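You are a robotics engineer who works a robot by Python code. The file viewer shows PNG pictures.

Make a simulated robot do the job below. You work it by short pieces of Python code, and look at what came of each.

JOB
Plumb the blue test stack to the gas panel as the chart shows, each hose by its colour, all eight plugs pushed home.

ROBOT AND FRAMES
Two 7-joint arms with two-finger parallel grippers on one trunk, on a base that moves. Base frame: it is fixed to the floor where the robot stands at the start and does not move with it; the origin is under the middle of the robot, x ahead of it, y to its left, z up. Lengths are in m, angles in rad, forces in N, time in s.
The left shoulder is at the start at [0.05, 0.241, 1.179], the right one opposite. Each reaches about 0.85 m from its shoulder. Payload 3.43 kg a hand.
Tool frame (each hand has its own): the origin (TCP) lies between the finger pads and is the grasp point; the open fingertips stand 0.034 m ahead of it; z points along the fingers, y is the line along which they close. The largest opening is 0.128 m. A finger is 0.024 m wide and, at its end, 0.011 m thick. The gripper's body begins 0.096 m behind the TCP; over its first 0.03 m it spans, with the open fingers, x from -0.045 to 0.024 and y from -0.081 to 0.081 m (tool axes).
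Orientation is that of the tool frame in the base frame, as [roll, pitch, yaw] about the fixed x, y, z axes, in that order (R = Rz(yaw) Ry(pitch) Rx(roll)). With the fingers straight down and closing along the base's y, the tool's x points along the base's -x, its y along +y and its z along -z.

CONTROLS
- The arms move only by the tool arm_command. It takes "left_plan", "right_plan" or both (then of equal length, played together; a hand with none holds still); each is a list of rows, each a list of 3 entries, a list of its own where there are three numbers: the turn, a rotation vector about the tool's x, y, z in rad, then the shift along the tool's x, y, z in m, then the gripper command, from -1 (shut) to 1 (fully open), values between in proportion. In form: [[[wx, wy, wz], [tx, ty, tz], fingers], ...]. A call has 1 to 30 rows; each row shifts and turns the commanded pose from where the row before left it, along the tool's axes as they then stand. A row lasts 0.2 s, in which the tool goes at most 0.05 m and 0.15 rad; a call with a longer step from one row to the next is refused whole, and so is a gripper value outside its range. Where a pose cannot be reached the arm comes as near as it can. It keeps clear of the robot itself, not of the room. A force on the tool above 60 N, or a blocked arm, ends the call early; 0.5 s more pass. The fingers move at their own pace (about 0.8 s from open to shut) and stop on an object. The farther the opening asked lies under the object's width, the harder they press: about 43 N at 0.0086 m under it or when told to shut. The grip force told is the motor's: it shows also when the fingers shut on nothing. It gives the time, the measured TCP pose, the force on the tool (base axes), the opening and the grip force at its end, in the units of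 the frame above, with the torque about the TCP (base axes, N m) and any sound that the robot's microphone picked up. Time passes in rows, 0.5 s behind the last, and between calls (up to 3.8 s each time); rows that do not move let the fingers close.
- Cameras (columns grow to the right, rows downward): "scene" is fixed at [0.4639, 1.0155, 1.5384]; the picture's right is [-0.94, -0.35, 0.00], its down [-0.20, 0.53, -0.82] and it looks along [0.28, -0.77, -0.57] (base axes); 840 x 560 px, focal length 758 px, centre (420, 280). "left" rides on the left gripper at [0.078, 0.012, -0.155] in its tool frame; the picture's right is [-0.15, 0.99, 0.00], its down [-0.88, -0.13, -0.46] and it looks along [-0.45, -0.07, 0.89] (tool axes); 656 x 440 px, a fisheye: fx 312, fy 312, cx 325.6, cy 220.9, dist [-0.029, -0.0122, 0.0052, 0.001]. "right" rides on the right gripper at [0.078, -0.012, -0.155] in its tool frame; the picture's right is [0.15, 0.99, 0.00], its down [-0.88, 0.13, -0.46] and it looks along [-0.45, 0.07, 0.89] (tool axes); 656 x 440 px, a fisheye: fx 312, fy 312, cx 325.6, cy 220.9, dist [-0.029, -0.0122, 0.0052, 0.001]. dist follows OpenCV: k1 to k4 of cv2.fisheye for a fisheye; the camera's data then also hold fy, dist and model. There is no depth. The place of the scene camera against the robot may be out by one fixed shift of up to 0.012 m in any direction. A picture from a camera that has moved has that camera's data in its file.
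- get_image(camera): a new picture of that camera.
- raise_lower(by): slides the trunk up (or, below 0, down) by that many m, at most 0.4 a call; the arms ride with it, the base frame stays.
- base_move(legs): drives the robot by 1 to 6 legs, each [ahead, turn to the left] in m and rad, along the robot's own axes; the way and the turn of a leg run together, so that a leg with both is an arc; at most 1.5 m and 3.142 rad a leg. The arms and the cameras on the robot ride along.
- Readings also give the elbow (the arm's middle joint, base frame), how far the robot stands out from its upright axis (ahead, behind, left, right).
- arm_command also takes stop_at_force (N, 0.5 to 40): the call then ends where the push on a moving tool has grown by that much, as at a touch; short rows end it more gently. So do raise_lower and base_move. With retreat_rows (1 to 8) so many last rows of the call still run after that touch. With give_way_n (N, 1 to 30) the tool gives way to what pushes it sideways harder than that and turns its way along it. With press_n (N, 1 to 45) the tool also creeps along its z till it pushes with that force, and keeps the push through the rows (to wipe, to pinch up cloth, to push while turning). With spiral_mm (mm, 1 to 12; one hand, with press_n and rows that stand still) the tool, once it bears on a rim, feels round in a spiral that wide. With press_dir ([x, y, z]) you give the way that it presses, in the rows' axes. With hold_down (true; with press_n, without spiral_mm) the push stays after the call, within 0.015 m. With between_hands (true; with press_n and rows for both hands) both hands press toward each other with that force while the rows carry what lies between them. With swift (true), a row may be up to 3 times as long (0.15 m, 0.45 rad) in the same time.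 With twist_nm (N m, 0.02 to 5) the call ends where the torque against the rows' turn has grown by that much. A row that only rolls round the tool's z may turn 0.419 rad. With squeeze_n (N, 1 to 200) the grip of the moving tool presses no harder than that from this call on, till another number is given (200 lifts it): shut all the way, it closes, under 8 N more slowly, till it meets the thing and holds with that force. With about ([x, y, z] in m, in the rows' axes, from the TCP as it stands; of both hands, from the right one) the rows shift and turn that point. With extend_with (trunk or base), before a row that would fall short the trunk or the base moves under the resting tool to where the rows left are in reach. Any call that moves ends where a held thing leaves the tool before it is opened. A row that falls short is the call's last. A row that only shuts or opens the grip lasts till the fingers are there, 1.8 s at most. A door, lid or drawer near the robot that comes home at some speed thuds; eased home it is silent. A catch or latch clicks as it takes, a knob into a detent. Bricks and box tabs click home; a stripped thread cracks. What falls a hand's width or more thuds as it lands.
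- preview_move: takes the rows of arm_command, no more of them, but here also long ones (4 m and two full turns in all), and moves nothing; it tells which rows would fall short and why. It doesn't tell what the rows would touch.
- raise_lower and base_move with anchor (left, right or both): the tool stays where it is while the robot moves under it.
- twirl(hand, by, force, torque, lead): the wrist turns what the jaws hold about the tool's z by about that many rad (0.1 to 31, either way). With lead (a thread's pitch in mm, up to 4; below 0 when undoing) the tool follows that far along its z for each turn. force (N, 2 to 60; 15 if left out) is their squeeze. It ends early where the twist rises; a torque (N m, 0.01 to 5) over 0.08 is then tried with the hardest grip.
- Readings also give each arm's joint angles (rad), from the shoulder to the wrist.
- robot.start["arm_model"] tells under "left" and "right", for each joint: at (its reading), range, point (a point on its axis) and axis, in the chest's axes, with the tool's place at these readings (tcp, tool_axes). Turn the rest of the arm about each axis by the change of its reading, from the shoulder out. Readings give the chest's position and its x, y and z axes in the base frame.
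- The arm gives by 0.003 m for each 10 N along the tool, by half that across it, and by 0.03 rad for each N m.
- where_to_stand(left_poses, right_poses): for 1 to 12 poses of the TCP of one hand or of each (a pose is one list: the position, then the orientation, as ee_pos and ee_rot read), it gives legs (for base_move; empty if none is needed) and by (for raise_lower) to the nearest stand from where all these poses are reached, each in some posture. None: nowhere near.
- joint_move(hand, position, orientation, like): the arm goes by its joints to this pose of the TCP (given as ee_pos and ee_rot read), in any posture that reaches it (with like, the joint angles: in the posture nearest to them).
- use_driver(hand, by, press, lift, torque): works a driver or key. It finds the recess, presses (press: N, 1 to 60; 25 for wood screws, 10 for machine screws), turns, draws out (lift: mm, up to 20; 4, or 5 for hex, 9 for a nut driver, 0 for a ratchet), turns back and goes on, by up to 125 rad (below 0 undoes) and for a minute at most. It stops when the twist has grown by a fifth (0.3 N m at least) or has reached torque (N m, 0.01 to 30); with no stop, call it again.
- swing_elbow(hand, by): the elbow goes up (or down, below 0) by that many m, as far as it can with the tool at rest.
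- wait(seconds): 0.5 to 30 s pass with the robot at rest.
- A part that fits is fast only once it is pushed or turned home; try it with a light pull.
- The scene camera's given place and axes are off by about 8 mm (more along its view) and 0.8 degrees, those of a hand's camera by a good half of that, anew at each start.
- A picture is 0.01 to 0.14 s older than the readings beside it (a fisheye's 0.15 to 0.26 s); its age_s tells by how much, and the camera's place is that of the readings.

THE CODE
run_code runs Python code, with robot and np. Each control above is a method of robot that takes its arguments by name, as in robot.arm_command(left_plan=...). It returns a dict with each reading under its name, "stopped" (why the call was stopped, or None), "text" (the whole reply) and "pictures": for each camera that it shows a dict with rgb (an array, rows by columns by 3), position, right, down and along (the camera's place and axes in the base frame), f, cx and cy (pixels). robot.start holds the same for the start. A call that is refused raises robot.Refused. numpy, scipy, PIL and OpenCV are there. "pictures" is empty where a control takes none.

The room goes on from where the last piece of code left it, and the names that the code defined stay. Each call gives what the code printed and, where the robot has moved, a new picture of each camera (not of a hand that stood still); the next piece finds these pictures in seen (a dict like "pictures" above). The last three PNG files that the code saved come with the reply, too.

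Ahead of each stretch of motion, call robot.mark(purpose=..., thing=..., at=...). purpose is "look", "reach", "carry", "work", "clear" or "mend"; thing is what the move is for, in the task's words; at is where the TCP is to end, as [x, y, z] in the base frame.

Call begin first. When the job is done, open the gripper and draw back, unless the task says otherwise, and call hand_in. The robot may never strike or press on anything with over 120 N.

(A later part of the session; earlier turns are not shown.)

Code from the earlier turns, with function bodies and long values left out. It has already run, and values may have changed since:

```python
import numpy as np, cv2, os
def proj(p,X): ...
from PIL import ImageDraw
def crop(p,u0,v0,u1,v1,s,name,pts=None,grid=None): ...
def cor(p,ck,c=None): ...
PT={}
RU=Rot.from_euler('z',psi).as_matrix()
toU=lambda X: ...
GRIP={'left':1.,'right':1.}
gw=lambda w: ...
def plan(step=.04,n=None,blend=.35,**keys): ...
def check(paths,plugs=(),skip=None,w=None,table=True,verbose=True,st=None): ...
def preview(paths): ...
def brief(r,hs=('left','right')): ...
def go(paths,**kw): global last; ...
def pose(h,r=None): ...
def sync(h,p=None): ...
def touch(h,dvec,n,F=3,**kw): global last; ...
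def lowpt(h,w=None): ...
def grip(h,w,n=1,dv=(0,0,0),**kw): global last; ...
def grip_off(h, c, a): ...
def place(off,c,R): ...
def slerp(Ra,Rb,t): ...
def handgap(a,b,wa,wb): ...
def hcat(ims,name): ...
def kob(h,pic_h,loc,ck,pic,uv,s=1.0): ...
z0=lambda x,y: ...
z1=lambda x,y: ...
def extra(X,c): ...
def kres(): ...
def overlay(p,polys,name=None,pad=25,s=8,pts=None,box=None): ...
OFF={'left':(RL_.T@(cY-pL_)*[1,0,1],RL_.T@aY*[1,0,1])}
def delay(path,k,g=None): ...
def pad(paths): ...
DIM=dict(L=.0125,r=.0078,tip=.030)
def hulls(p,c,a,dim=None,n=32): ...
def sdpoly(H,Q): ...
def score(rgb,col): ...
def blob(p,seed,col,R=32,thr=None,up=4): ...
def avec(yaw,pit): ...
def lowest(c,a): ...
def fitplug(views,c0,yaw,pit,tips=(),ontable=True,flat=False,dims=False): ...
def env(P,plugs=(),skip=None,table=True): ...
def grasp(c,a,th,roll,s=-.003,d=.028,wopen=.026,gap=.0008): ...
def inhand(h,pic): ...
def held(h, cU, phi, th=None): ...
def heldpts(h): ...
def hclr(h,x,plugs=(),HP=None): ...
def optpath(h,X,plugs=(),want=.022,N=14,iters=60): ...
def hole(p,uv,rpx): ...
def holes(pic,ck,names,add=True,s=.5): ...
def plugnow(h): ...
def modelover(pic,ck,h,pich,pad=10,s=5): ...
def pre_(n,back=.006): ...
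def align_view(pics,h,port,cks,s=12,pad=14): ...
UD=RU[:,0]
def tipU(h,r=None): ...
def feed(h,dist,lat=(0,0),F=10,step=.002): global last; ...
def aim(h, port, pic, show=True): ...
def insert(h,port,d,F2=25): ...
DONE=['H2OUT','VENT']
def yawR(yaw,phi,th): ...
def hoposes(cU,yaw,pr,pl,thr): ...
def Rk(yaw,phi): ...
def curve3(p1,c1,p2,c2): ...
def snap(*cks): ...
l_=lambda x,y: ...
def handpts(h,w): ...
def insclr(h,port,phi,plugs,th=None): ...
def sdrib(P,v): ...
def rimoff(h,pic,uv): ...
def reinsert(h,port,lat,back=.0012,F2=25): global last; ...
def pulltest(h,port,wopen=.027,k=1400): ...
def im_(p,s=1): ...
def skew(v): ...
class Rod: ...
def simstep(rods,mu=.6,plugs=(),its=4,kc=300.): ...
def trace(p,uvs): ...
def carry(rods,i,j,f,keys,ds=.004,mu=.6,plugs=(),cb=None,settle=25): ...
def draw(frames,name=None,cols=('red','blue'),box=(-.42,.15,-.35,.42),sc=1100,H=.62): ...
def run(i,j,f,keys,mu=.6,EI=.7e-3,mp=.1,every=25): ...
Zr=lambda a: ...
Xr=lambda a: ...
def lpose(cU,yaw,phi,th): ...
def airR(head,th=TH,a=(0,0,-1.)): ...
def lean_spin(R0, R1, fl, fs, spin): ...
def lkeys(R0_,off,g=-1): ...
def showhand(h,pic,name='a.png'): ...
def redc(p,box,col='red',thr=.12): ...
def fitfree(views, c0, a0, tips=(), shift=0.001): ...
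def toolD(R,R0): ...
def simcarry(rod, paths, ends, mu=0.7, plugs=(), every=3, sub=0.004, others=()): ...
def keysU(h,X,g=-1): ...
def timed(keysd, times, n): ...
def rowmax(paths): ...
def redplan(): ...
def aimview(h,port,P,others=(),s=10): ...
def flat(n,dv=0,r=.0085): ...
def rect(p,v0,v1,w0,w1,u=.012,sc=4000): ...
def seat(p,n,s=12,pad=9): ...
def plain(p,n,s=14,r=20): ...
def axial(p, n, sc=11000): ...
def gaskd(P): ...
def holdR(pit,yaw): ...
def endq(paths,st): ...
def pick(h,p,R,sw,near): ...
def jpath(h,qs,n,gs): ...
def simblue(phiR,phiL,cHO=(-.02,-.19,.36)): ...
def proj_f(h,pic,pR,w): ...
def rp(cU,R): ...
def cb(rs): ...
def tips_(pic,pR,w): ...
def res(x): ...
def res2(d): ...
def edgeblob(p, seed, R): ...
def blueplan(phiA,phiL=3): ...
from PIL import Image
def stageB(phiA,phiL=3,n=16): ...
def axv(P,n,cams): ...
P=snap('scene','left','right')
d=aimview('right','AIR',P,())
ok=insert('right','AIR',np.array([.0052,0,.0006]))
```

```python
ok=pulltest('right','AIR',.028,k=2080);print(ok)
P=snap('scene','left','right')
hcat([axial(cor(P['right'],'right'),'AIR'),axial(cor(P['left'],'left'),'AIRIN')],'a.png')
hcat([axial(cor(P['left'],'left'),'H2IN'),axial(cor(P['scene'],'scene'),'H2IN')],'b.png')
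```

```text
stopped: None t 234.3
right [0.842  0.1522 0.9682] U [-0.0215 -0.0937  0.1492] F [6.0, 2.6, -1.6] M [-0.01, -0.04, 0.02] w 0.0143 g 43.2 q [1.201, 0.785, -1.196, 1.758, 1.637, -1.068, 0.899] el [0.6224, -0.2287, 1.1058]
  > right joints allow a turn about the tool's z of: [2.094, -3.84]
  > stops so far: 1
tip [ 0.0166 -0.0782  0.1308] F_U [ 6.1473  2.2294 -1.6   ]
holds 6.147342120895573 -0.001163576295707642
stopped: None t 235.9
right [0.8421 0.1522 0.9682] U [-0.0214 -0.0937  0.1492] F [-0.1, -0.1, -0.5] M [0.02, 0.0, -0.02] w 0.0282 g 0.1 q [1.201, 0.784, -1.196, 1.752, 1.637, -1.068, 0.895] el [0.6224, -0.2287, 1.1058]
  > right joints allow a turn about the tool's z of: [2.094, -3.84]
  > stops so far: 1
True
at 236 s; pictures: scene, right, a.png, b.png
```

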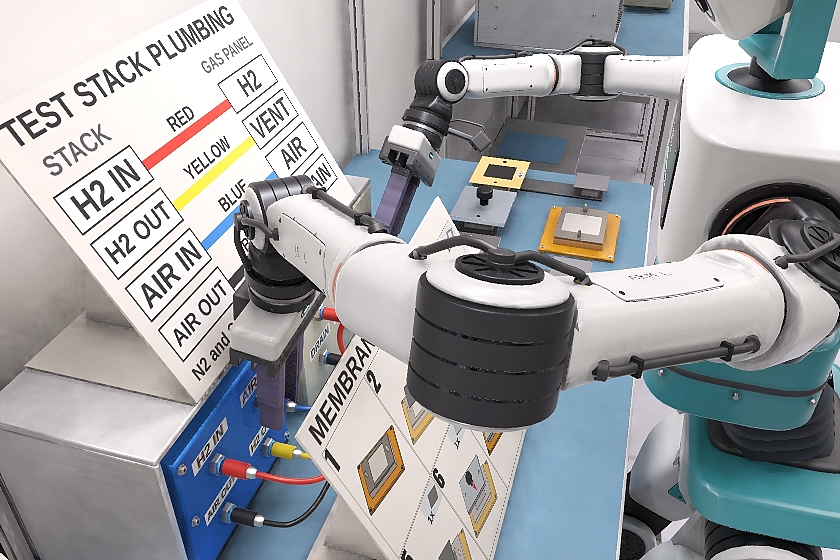

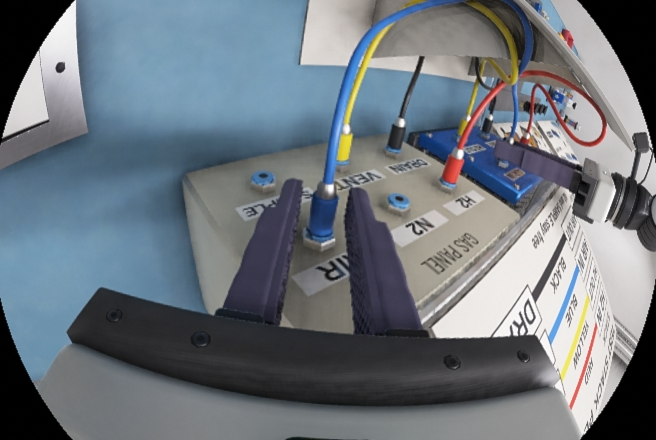

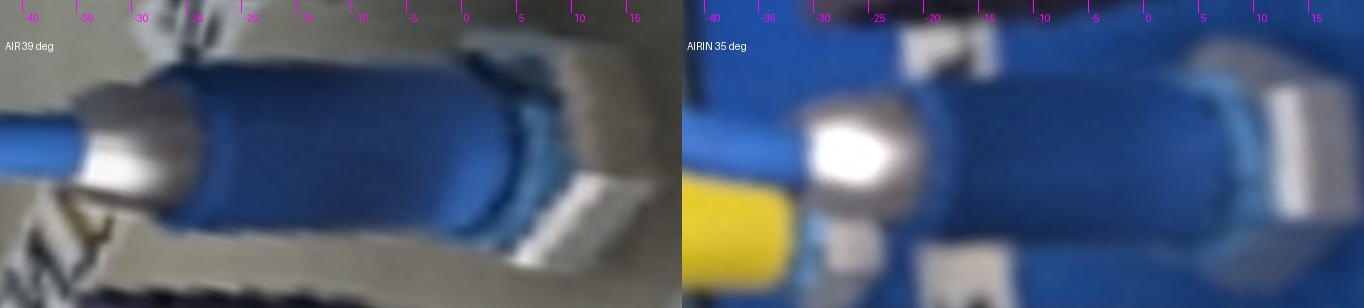

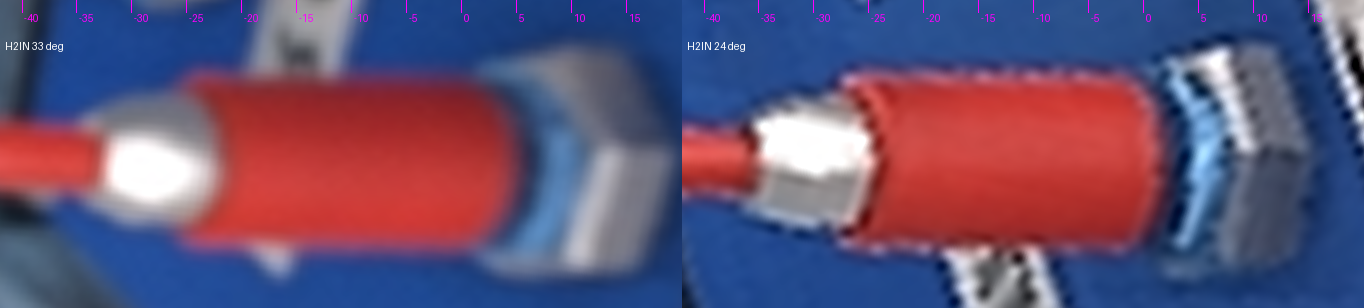

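```python
DONE.append('AIR')
def avg(c,n=6):
    ps=[snap(c)[c] for _ in range(n)];p=dict(ps[-1]);p['rgb']=np.mean([q['rgb'].astype(float) for q in ps],0).round().astype(np.uint8);return cor(p,c)
A={c:avg(c) for c in ('left','right','scene')}
def grid(ims,nc,name):
    W,H=ims[0].size;o=Image.new('RGB',(W*nc,H*((len(ims)+nc-1)//nc)))
    for i,im in enumerate(ims): o.paste(im,((i%nc)*W,(i//nc)*H))
    o.save(name)
def br(im,g=.7): return Image.fromarray((255*(np.asarray(im)/255.)**g).astype(np.uint8))
grid([br(axial(A[c],n,sc=13000)) for c,n in [('right','AIR'),('right','H2'),('right','VENT'),('right','DRAIN'),('left','AIR'),('left','H2')]],2,'a.png')
grid([br(axial(A[c],n,sc=13000)) for c,n in [('left','AIRIN'),('left','H2IN'),('left','H2OUT'),('left','AIROUT'),('scene','H2OUT'),('scene','AIROUT')]],2,'b.png')
```

```text
at 236 s; pictures: a.png, b.png
```

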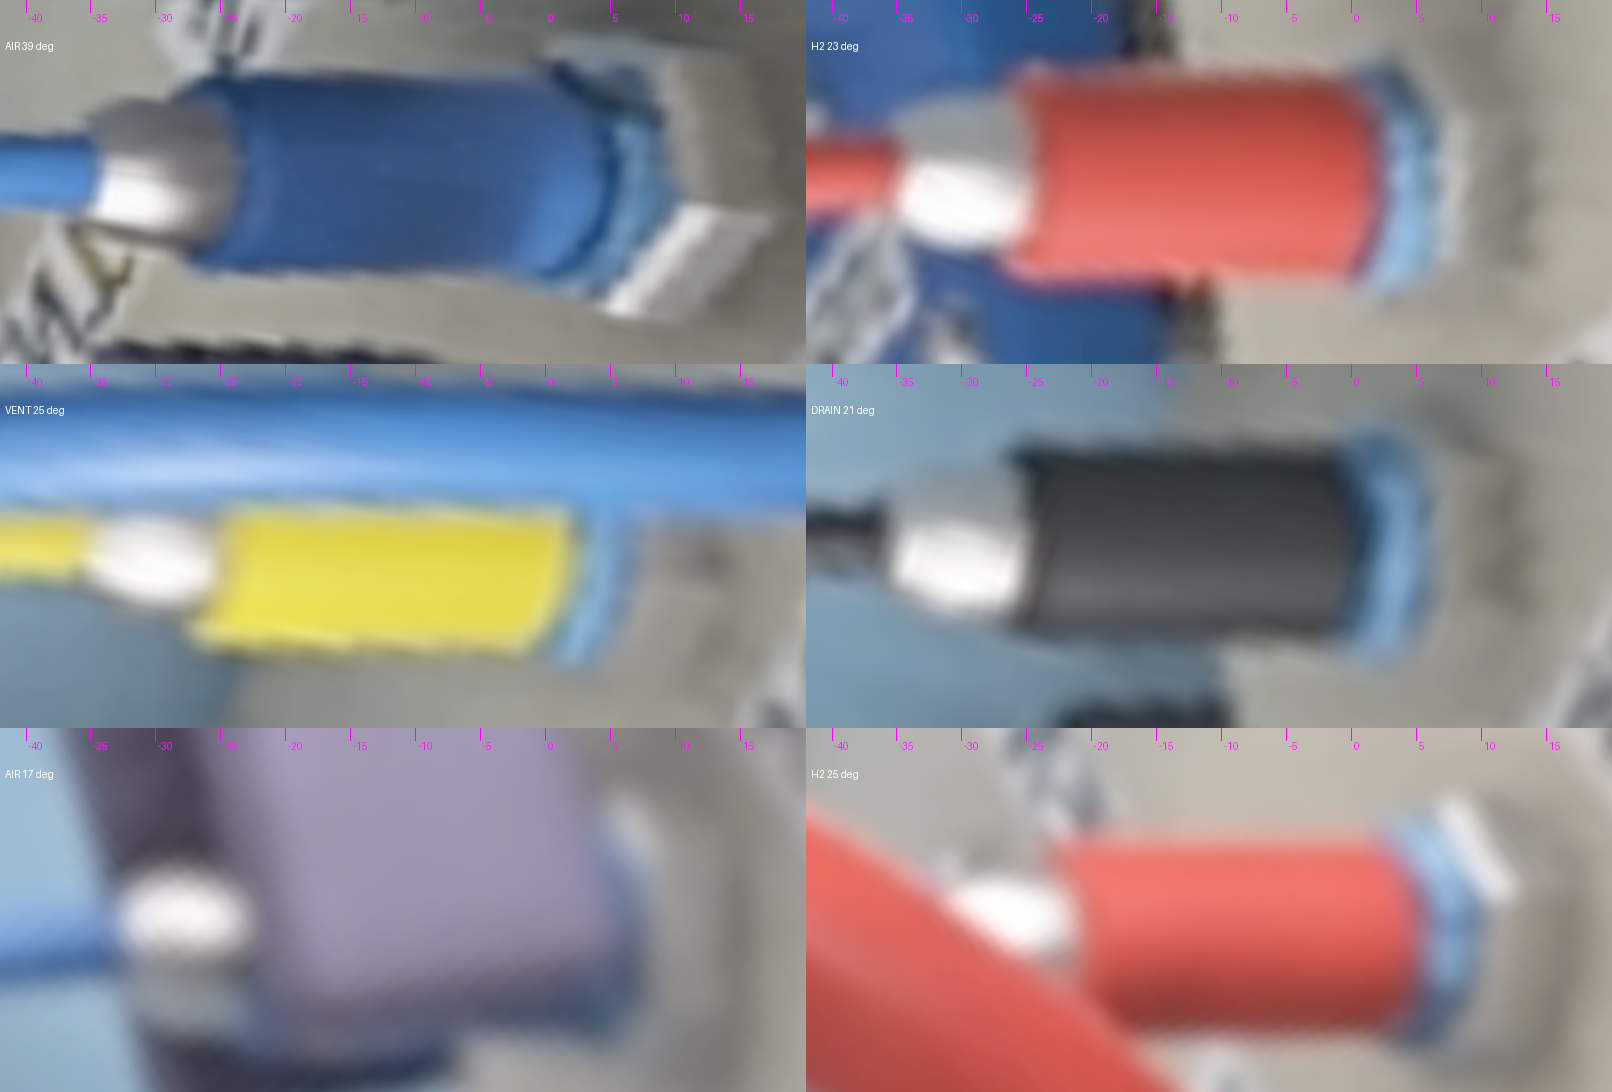

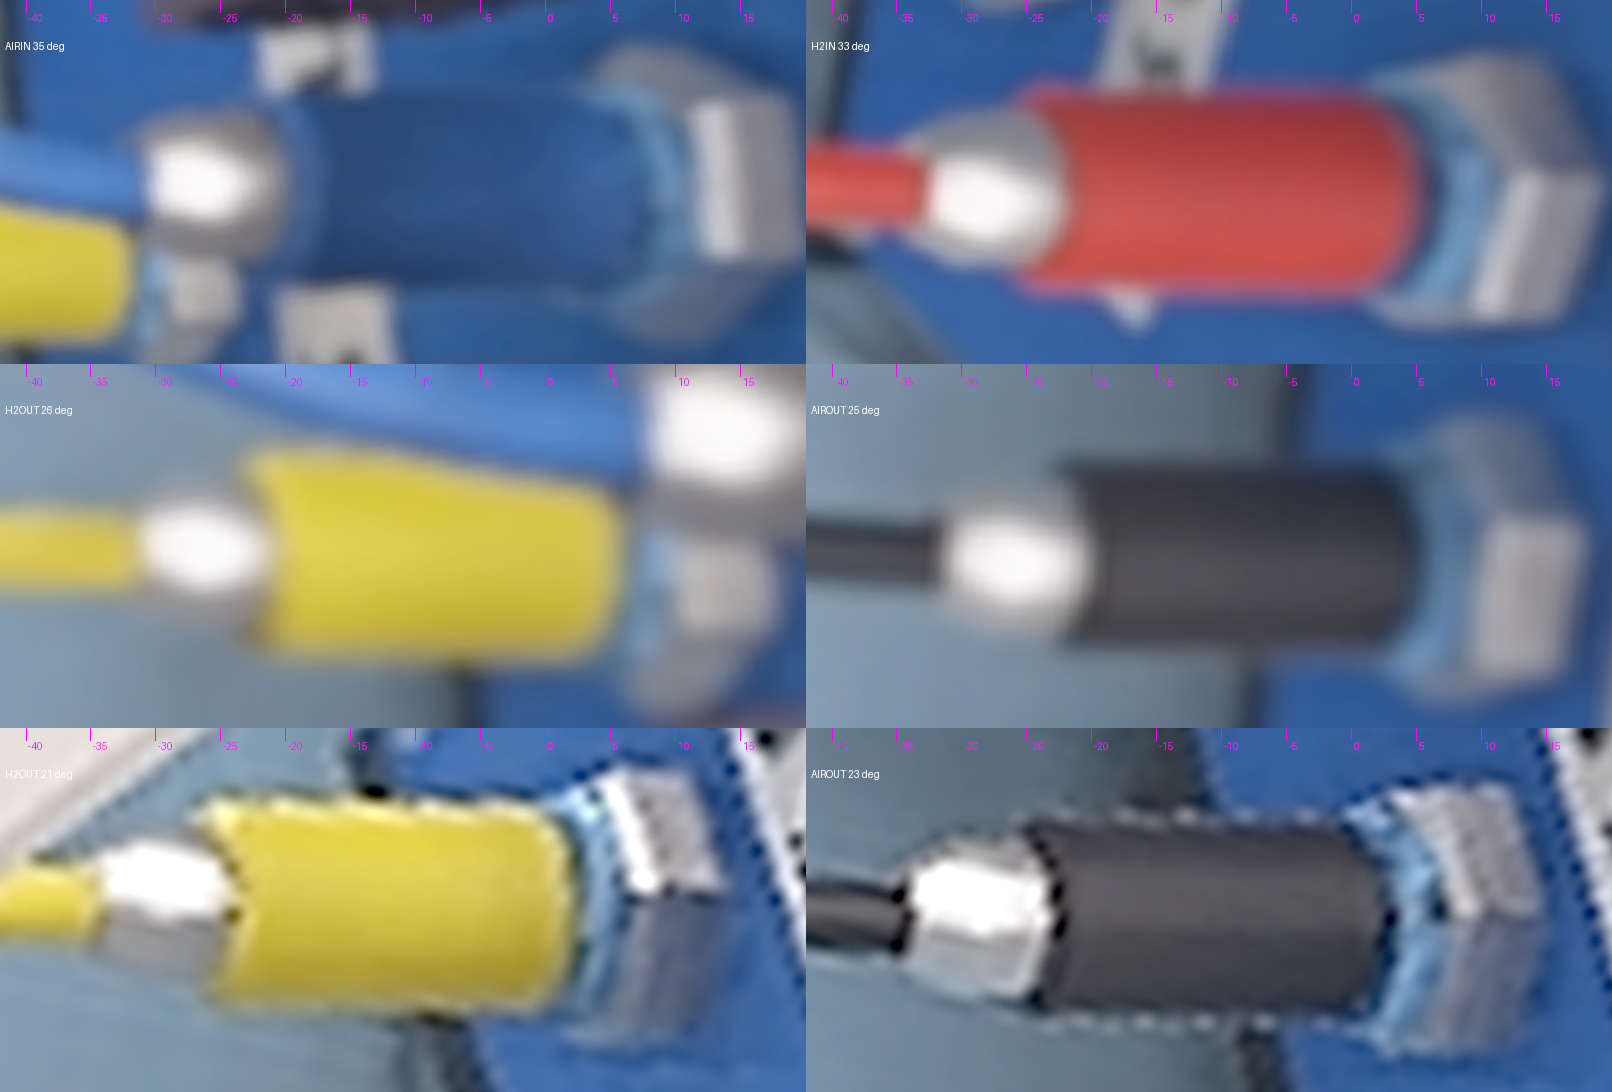

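```python
def prof(p,n,t0=0.,hw=.0015):
    o=np.array(p['position']);e=np.cross(UD,PT[n]-o);e/=np.linalg.norm(e)
    us=np.arange(-.042,.02,.0001);uu,tt=np.meshgrid(us,np.arange(t0-hw,t0+hw,.0002));X=PT[n]+uu.ravel()[:,None]*UD+tt.ravel()[:,None]*e
    uv=proj(p,X).astype(np.float32).reshape(*uu.shape,2);return us*1000,cv2.remap(p['rgb'].astype(np.float32),uv[...,0],uv[...,1],cv2.INTER_CUBIC).mean(0)
L=[('right','AIR',0),('right','H2',0),('right','DRAIN',0),('left','AIRIN',0),('left','H2IN',.001),('left','AIROUT',.001)]
im=Image.new('RGB',(1600,200*len(L)),'white');d=ImageDraw.Draw(im)
for i,(c,n,t0) in enumerate(L):
    us,y=prof(A[c],n,t0)
    for u in range(-42,20): d.line([((u+42)*25,i*200),((u+42)*25,i*200+195)],fill=(200,200,200) if u%5==0 else (240,240,240))
    for u in range(-40,20,5): d.text(((u+42)*25+2,i*200+185),str(u),fill='black')
    for k,col in enumerate(('red','green','blue')): d.line([((u+42)*25,i*200+195-v*.75) for u,v in zip(us,y[:,k])],fill=col)
    d.text((5,i*200+5),c+' '+n,fill='black')
im.save('a.png');print(DIM)
```

```text
{'L': 0.0125, 'r': 0.0078, 'tip': 0.03}
at 236 s; pictures: a.png
```

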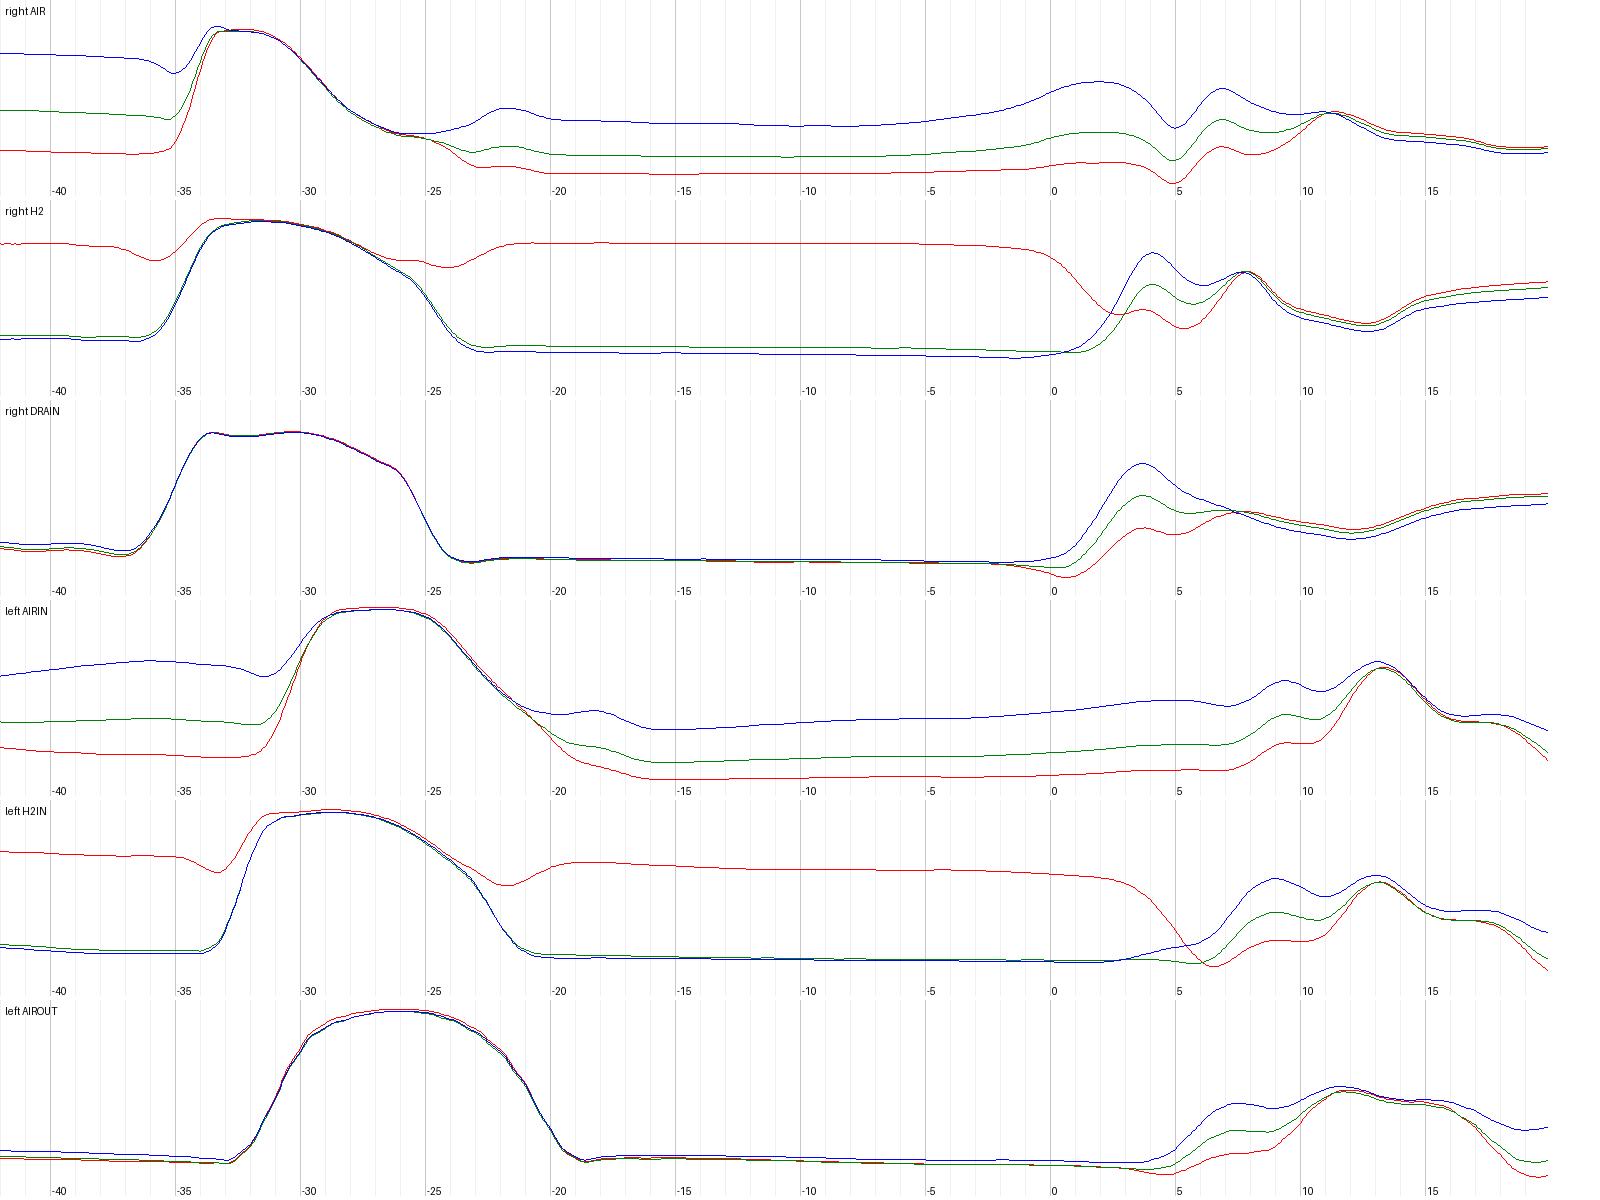

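```python
pL,RL=pose('left');pR,RRr=pose('right');g0=GRIP['left']
print(toU(PT['H2IN']),toU(PT['AIRIN']),toU(pL+RL@OFF['left'][0]))
tg=held('left',[-.0148,.342,.1282],2,9)
KL=[(pL-RL[:,2]*.026,RL,g0),((pL+tg[0])/2-RL[:,2]*.040,RL,g0),(tg[0]-tg[1][:,2]*.028,tg[1],g0),(*tg,g0)]
KR=[(pR-RRr[:,2]*.035,RRr,g0),(*held('right',[-.04,-.15,.21],-40,10),gw(.05)),(*held('right',[-.10,-.24,.30],-40,10),1.)]
pc=plan(n=11,left=KL,right=KR);print(rowmax(pc))
check(pc,plugs=DONE,w=.028)
preview(pc)
```

```text
[-0.0011  0.341   0.1298] [-0.0016  0.2465  0.1305] [-0.0113  0.2472  0.1277]
{'left': (np.float64(0.007), np.float64(0.017)), 'right': (np.float64(0.001), np.float64(0.027))}
l 0 [-0.019  0.249  0.152] body 0.020 card fing 0.003 ports arm 0.076 card e 0.000 [ 2.01  0.88 -2.1   1.75  1.74 -1.2   0.81]
l 1 [-0.02   0.249  0.158] body 0.024 pchart fing 0.003 ports arm 0.082 card e 0.000 [ 2.02  0.89 -2.09  1.75  1.75 -1.22  0.81]
l 2 [-0.022  0.25   0.172] body 0.033 pchart fing 0.006 plugs arm 0.094 card e 0.000 [ 2.05  0.9  -2.08  1.76  1.77 -1.25  0.8 ]
l 3 [-0.024  0.261  0.181] body 0.039 pchart fing 0.007 plugs arm 0.100 card e 0.000 [ 2.07  0.92 -2.08  1.76  1.77 -1.27  0.77]
l 4 [-0.025  0.277  0.185] body 0.042 pchart fing 0.013 plugs arm 0.104 card e 0.000 [ 2.09  0.96 -2.08  1.75  1.78 -1.29  0.73]
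l 5 [-0.026  0.293  0.189] body 0.045 pchart fing 0.021 unit arm 0.106 card e 0.000 [ 2.1   1.   -2.09  1.74  1.78 -1.31  0.69]
l 6 [-0.027  0.309  0.188] body 0.045 pchart fing 0.015 plugs arm 0.105 card e 0.000 [ 2.1   1.03 -2.09  1.73  1.77 -1.32  0.65]
l 7 [-0.027  0.325  0.184] body 0.044 pchart fing 0.011 plugs arm 0.101 card e 0.000 [ 2.1   1.05 -2.1   1.72  1.76 -1.32  0.61]
l 8 [-0.026  0.34   0.18 ] body 0.041 pchart fing 0.010 plugs arm 0.096 card e 0.000 [ 2.1   1.08 -2.11  1.71  1.75 -1.32  0.58]
l 9 [-0.025  0.343  0.166] body 0.033 pchart fing 0.005 plugs arm 0.085 card e 0.000 [ 2.08  1.08 -2.12  1.7   1.73 -1.29  0.57]
l 10 [-0.023  0.343  0.156] body 0.026 card fing 0.004 plugs arm 0.076 card e 0.000 [ 2.05  1.08 -2.13  1.7   1.72 -1.27  0.57]
l 11 [-0.022  0.343  0.152] body 0.023 card fing 0.005 plugs arm 0.073 card e 0.000 [ 2.05  1.07 -2.13  1.69  1.72 -1.26  0.57]
left min body 0.020 fing 0.003 arm 0.073 ikerr 0.0000 end q [ 2.05  1.07 -2.13  1.69  1.72 -1.26  0.57] elbow [0.5066 0.717  1.248 ]
r 0 [-0.022 -0.096  0.149] body 0.023 unit fing 0.005 plugs arm 0.115 unit e 0.000 [ 1.2   0.79 -1.19  1.76  1.64 -1.07  0.89]
r 1 [-0.024 -0.103  0.157] body 0.034 unit fing 0.005 plugs arm 0.125 unit e 0.000 [ 1.21  0.81 -1.18  1.77  1.66 -1.08  0.89]
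r 2 [-0.029 -0.118  0.176] body 0.058 unit fing 0.019 plugs arm 0.149 unit e 0.000 [ 1.23  0.86 -1.16  1.79  1.7  -1.12  0.88]
r 3 [-0.036 -0.136  0.195] body 0.085 unit fing 0.030 unit arm 0.176 unit e 0.000 [ 1.25  0.91 -1.13  1.82  1.75 -1.16  0.87]
r 4 [-0.043 -0.153  0.215] body 0.112 unit fing 0.036 unit arm 0.203 unit e 0.000 [ 1.27  0.96 -1.1   1.84  1.8  -1.2   0.86]
r 5 [-0.052 -0.171  0.233] body 0.139 unit fing 0.047 unit arm 0.230 rack e 0.000 [ 1.3   1.01 -1.07  1.86  1.85 -1.24  0.85]
r 6 [-0.063 -0.188  0.251] body 0.166 unit fing 0.067 unit arm 0.237 rack e 0.000 [ 1.31  1.07 -1.04  1.88  1.9  -1.28  0.83]
r 7 [-0.075 -0.205  0.268] body 0.193 unit fing 0.090 unit arm 0.245 rack e 0.000 [ 1.33  1.12 -1.01  1.9   1.96 -1.32  0.82]
r 8 [-0.086 -0.223  0.286] body 0.220 unit fing 0.115 unit arm 0.253 rack e 0.000 [ 1.35  1.17 -0.98  1.9   2.01 -1.36  0.81]
r 9 [-0.098 -0.24   0.303] body 0.247 unit fing 0.141 unit arm 0.260 rack e 0.000 [ 1.38  1.22 -0.95  1.9   2.06 -1.41  0.79]
r 10 [-0.105 -0.251  0.314] body 0.264 unit fing 0.158 unit arm 0.265 rack e 0.000 [ 1.39  1.25 -0.93  1.9   2.09 -1.45  0.78]
r 11 [-0.108 -0.255  0.318] body 0.269 rack fing 0.164 unit arm 0.267 rack e 0.000 [ 1.4   1.26 -0.92  1.9   2.11 -1.46  0.78]
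right min body 0.023 fing 0.005 arm 0.115 ikerr 0.0000 end q [ 1.4   1.26 -0.92  1.9   2.11 -1.46  0.78] elbow [ 0.5164 -0.3208  1.1762]
11 rows: every row is in reach
at 236 s; pictures: scene
```

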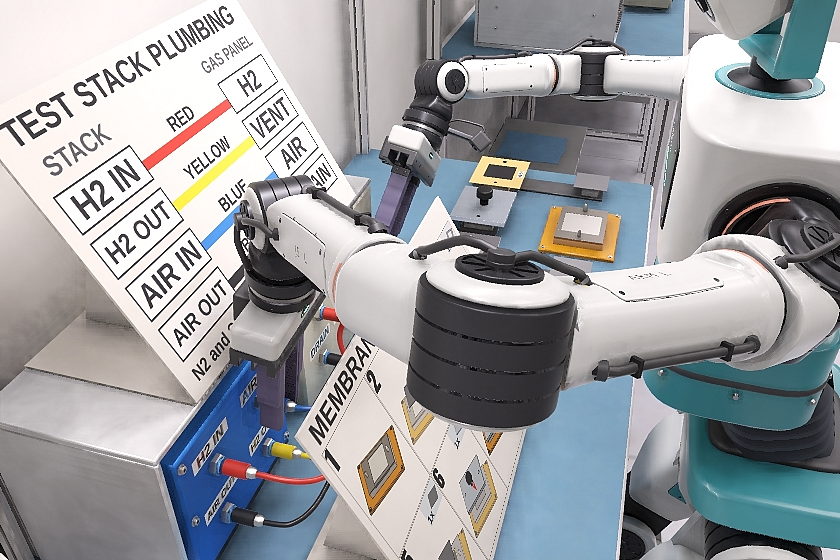

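```python
KL=[(pL-RL[:,2]*.031,RL,g0),((pL+tg[0])/2-RL[:,2]*.042,RL,gw(.033)),(tg[0]-tg[1][:,2]*.033,tg[1],gw(.033)),(*tg,gw(.033))]
pc=plan(n=12,left=KL,right=KR);check(pc,plugs=DONE,w=.028,verbose=False)
robot.mark(purpose='mend',thing='red plug in H2 IN, which stands 2 mm proud',at=tg[0].tolist())
r=go(pc)
P=snap('scene','left','right')
T=inhand('left',P['left']);uv=proj(T,OFF['left'][0]).astype(int)
hcat([crop(P['left'],uv[0]-45,uv[1]-45,uv[0]+45,uv[1]+45,8,'/tmp/t.bmp',pts=[proj(T,OFF['left'][0]+OFF['left'][1]*x) for x in (-.0125,0,.0125)]),crop(P['scene'],190,430,280,500,9,'/tmp/t.bmp')],'a.png')
```

```text
left min body 0.020 fing 0.003 arm 0.073 ikerr 0.0000 end q [ 2.05  1.07 -2.13  1.69  1.72 -1.26  0.57] elbow [0.5066 0.717  1.248 ]
right min body 0.023 fing 0.005 arm 0.115 ikerr 0.0000 end q [ 1.4   1.26 -0.92  1.9   2.11 -1.46  0.78] elbow [ 0.5164 -0.3208  1.1762]
stopped: None t 238.6
left [0.8109 0.5876 0.9723] U [-0.0259  0.3428  0.1533] F [0.9, -0.9, -0.4] M [0.0, 0.01, 0.0] w 0.0324 g 0.0 q [2.018, 1.089, -2.094, 1.702, 1.707, -1.276, 0.569] el [0.5058, 0.7182, 1.2444]
right [ 0.7653 -0.0122  1.138 ] U [-0.108  -0.2531  0.319 ] F [-0.5, 0.1, 1.1] M [-0.01, 0.0, 0.02] w 0.1282 g 0.1 q [1.368, 1.25, -0.888, 1.897, 2.093, -1.47, 0.791] el [0.5194, -0.3184, 1.1755]
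  > left joints allow a turn about the tool's z of: [3.491, -2.443]
  > right joints allow a turn about the tool's z of: [2.269, -3.84]
  > stops so far: 1
left err [-0.0036 -0.0002  0.0012] [-0.004  0.004 -0.006]
right err [-0.0001  0.0023  0.0006] [-0.004  0.006 -0.004]
at 239 s; pictures: scene, right, left, a.png
```

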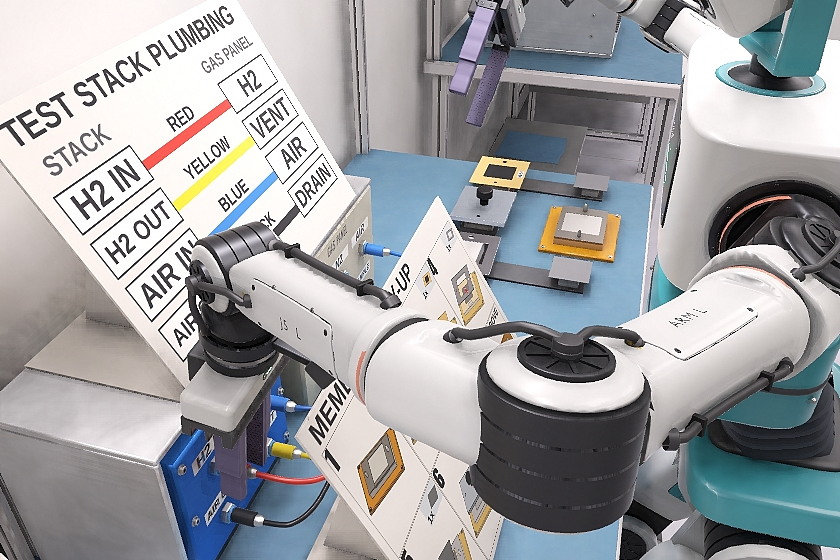

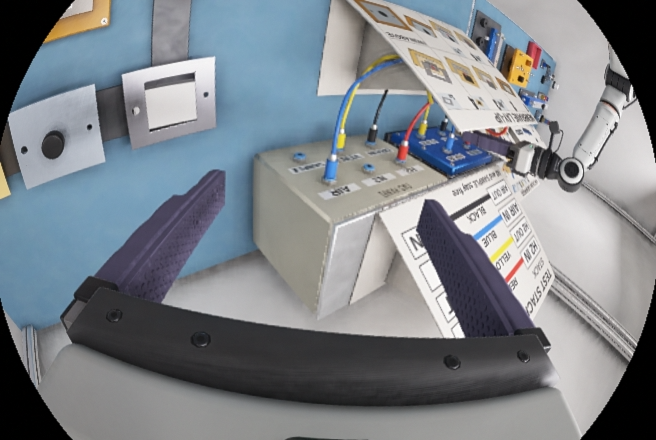

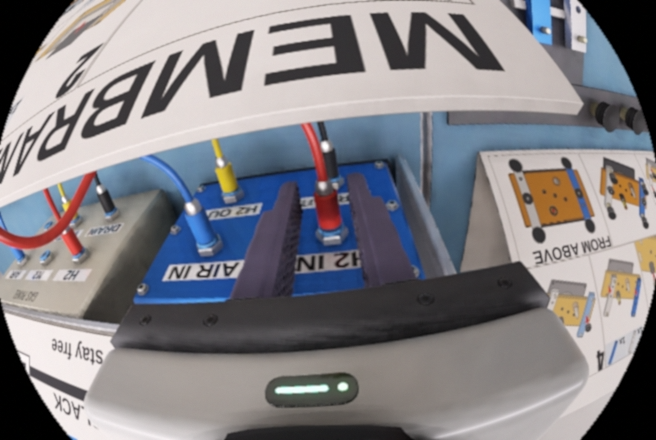

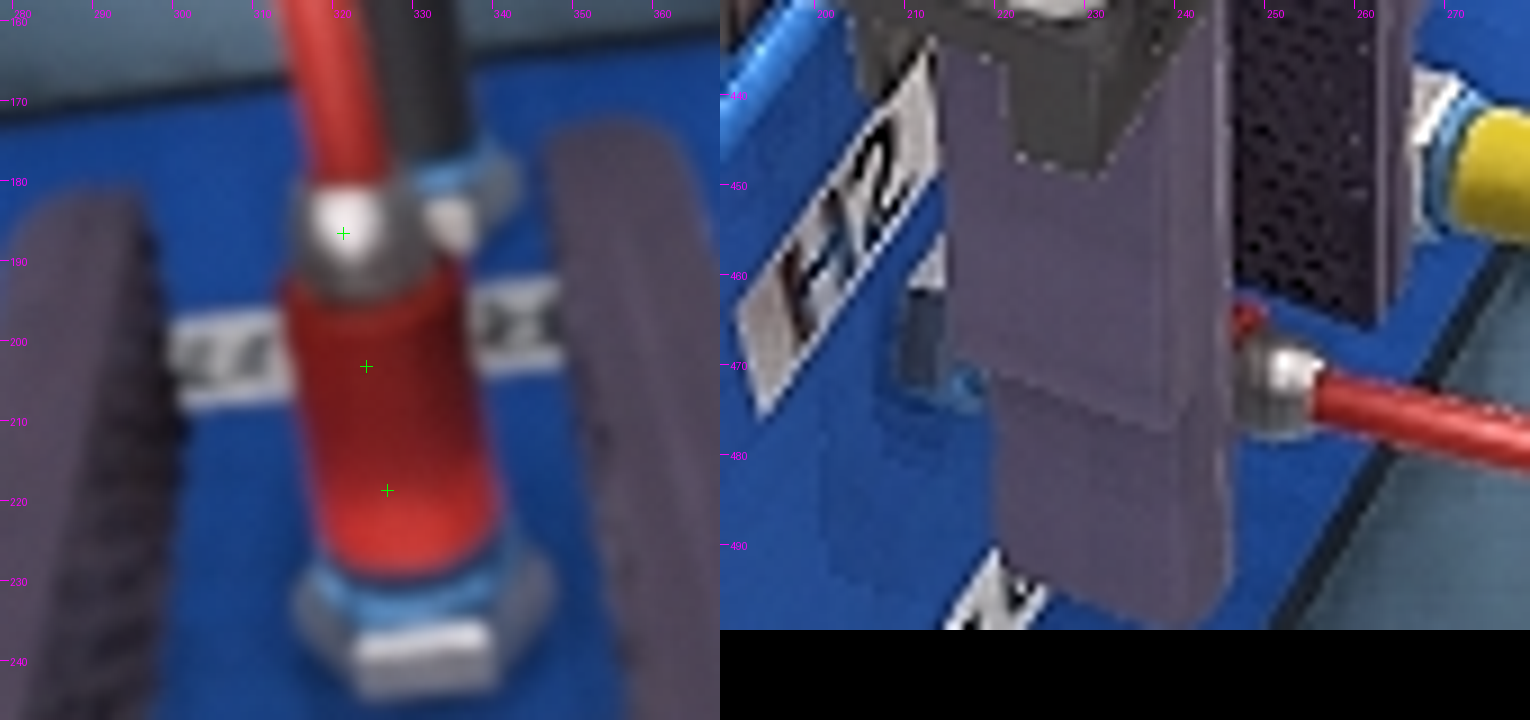

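```python
robot.mark(purpose='mend',thing='red plug in H2 IN, press home',at=(pose('left')[0]+UD*.004).tolist())
p,R=pose('left')
last=robot.arm_command(left_plan=[[[0,0,0],(R.T@(RU@[.0015,.001,-.0005])).tolist(),-1.],[[0,0,0],[0,0,0],-1.]]);GRIP['left']=-1.;brief(last,['left']);u0=tipU('left');print(u0)
r=feed('left',.013,F=24,step=.0025);print(tipU('left')-u0);print(r['text'])
```

```text
stopped: None t 239.5
left [0.8108 0.589  0.971 ] U [-0.026   0.3442  0.152 ] F [0.1, 0.4, 0.4] M [0.01, -0.02, 0.02] w 0.0142 g 43.4 q [2.014, 1.089, -2.094, 1.698, 1.705, -1.274, 0.567] el [0.5058, 0.7182, 1.2444]
  > left joints allow a turn about the tool's z of: [3.491, -2.443]
  > stops so far: 1
[0.0115 0.3432 0.128 ]
stopped: None t 240.9
left [0.8136 0.5901 0.9712] U [-0.0231  0.3452  0.1522] F [-20.7, -1.2, 3.2] M [-0.04, 0.17, 0.02] w 0.0142 g 42.7 q [2.0, 1.065, -2.087, 1.66, 1.724, -1.286, 0.548] el [0.5128, 0.7162, 1.2427]
  > left joints allow a turn about the tool's z of: [3.491, -2.443]
  > stops so far: 1
tip [0.0139 0.3441 0.1276] F_U [-20.7347   0.0641   3.2   ]
[ 0.0024  0.001  -0.0005]
time_s: 240.9
left_ee_pos: [0.8136, 0.5901, 0.9712]
left_ee_rot: [-3.104, 0.137, -3.078]
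left_contact_force: [-20.7, -1.2, 3.2]
left_moment: [-0.04, 0.17, 0.02]
left_gripper_width: 0.0142
left_grasp_force: 42.7
left_joint angles: [2.0, 1.065, -2.087, 1.66, 1.724, -1.286, 0.548]
left_elbow: [0.5128, 0.7162, 1.2427]
right_ee_pos: [0.7629, -0.014, 1.1384]
right_ee_rot: [2.44, 0.132, 3.09]
right_contact_force: [-0.2, 0.7, 0.3]
right_moment: [0.03, 0.0, 0.03]
right_gripper_width: 0.1282
right_grasp_force: 0.0
right_joint angles: [1.368, 1.25, -0.888, 1.899, 2.091, -1.47, 0.791]
right_elbow: [0.5172, -0.3199, 1.1754]
left joints allow a turn about the tool's z of: [3.491, -2.443]
trunk travel left (down, up): [-0.355, 0.047]
robot x, y, heading: [0.3307, 0.1984, 0.046]
stands out: [0.532, 0.28, 0.572, 0.599]
chest position: [0.3284, 0.2021, 1.1864]
chest axes: [[0.9988, 0.0483, 0.0026], [-0.0483, 0.9988, 0.0003], [-0.0026, -0.0004, 1.0]]
stops so far: 1
at 241 s; pictures: scene, left
```

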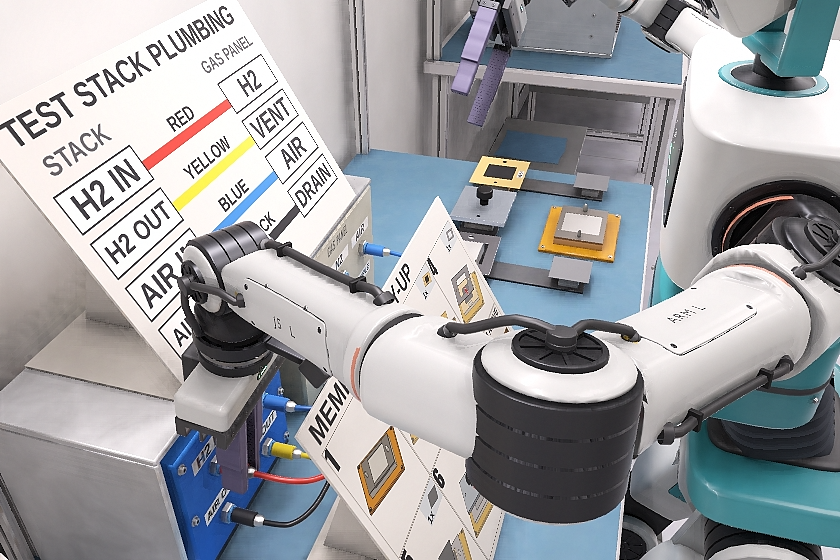

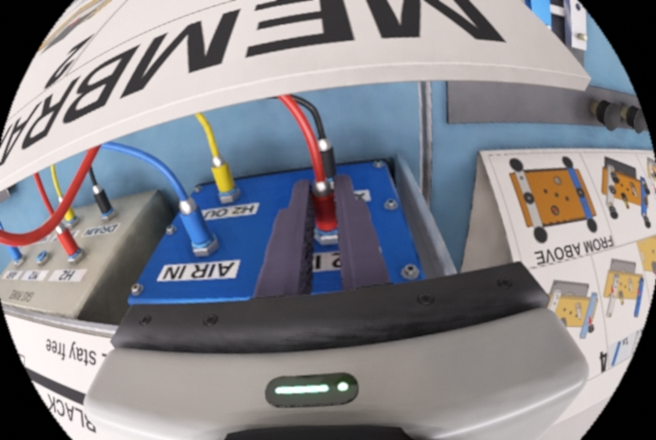

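```python
A0=A;A={c:avg(c) for c in ('left','scene')}
grid([br(axial(x,n,sc=13000)) for x,n in [(cor(P['left'],'left'),'H2IN'),(A['left'],'H2IN'),(cor(P['scene'],'scene'),'H2IN'),(A['scene'],'H2IN'),(A['scene'],'AIR'),(A['scene'],'AIRIN')]],2,'a.png')
```

```text
at 241 s; pictures: a.png
```

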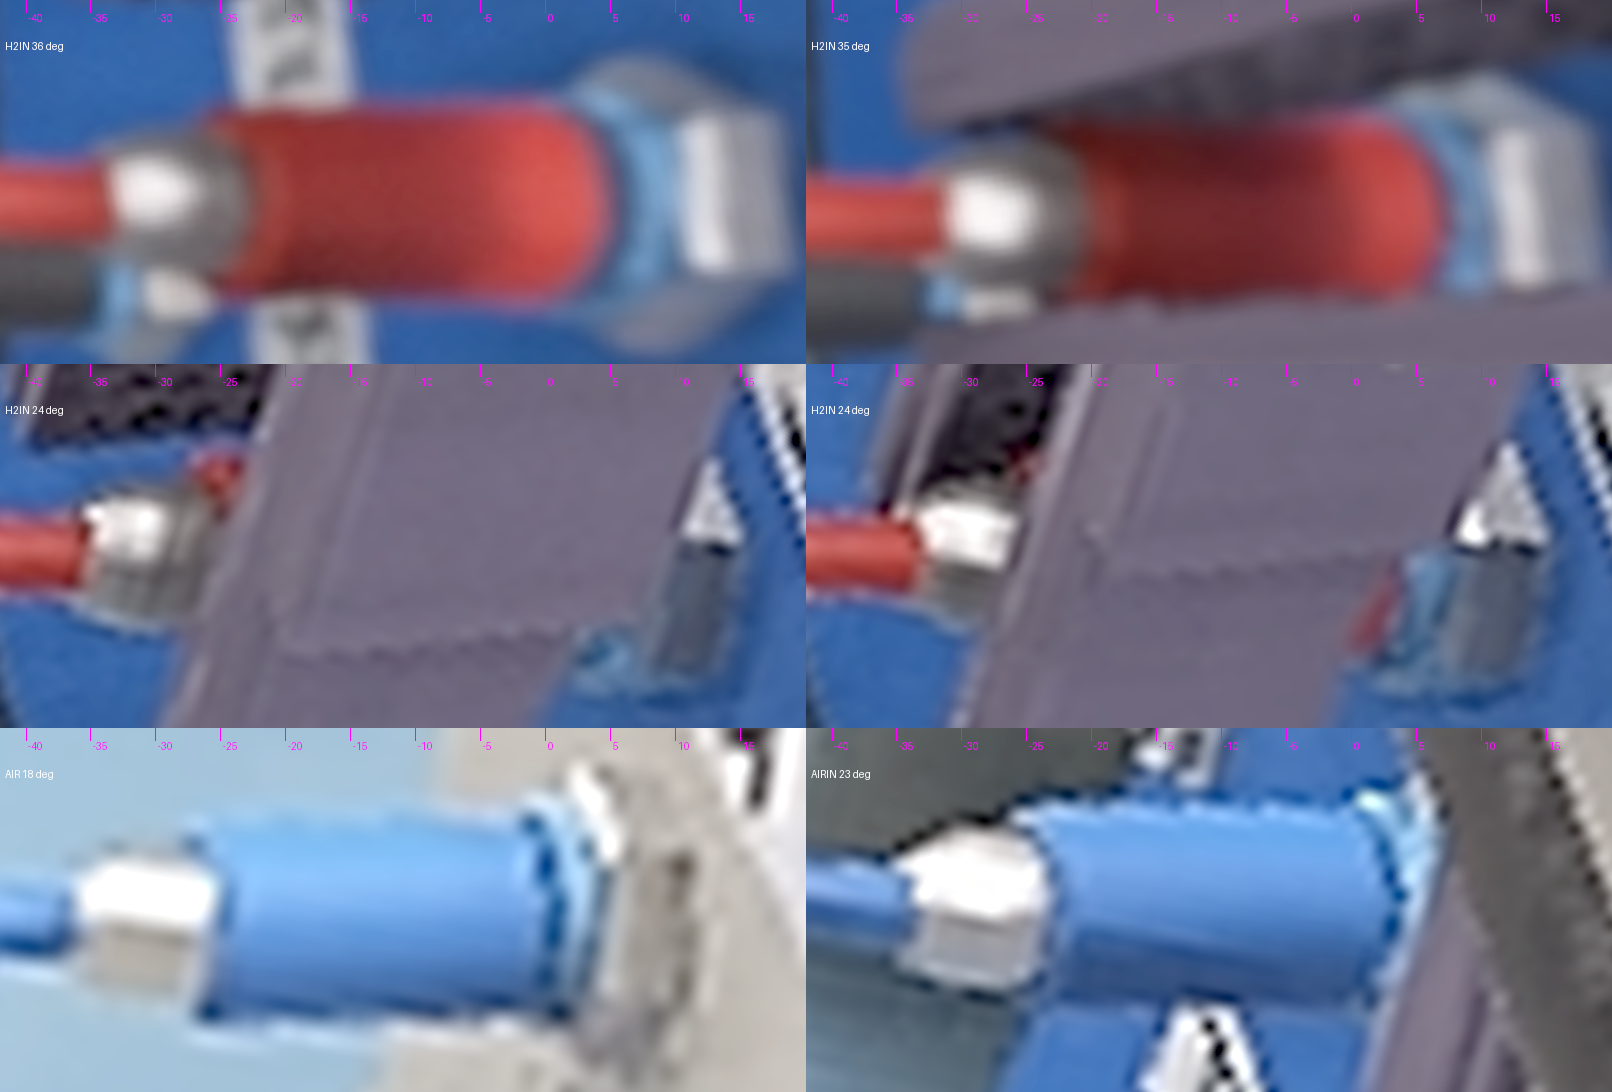

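```python
ok=pulltest('left','H2IN',.030,k=2070);print(ok)
A={c:avg(c) for c in ('left','scene')}
grid([br(axial(x,n,sc=13000)) for x,n in [(A['left'],'H2IN'),(A['scene'],'H2IN')]],2,'a.png')
```

```text
stopped: None t 242.2
left [0.8122 0.5884 0.9705] U [-0.0246  0.3435  0.1515] F [4.1, 2.0, -0.2] M [0.04, 0.08, 0.06] w 0.0142 g 42.7 q [2.047, 1.082, -2.138, 1.702, 1.716, -1.253, 0.569] el [0.501, 0.7175, 1.2479]
  > left joints allow a turn about the tool's z of: [3.491, -2.443]
  > stops so far: 1
tip [0.0129 0.3426 0.1277] F_U [ 4.2143  1.7463 -0.2   ]
holds 4.2142986687798345 -0.0013593363853709427
stopped: None t 243.0
left [0.8109 0.5878 0.9695] U [-0.0259  0.343   0.1505] F [-0.2, 0.1, 0.6] M [0.0, -0.02, 0.03] w 0.0302 g 0.0 q [2.049, 1.084, -2.14, 1.707, 1.714, -1.251, 0.572] el [0.5061, 0.7191, 1.2504]
  > left joints allow a turn about the tool's z of: [3.491, -2.443]
  > stops so far: 1
True
at 243 s; pictures: scene, left, a.png
```

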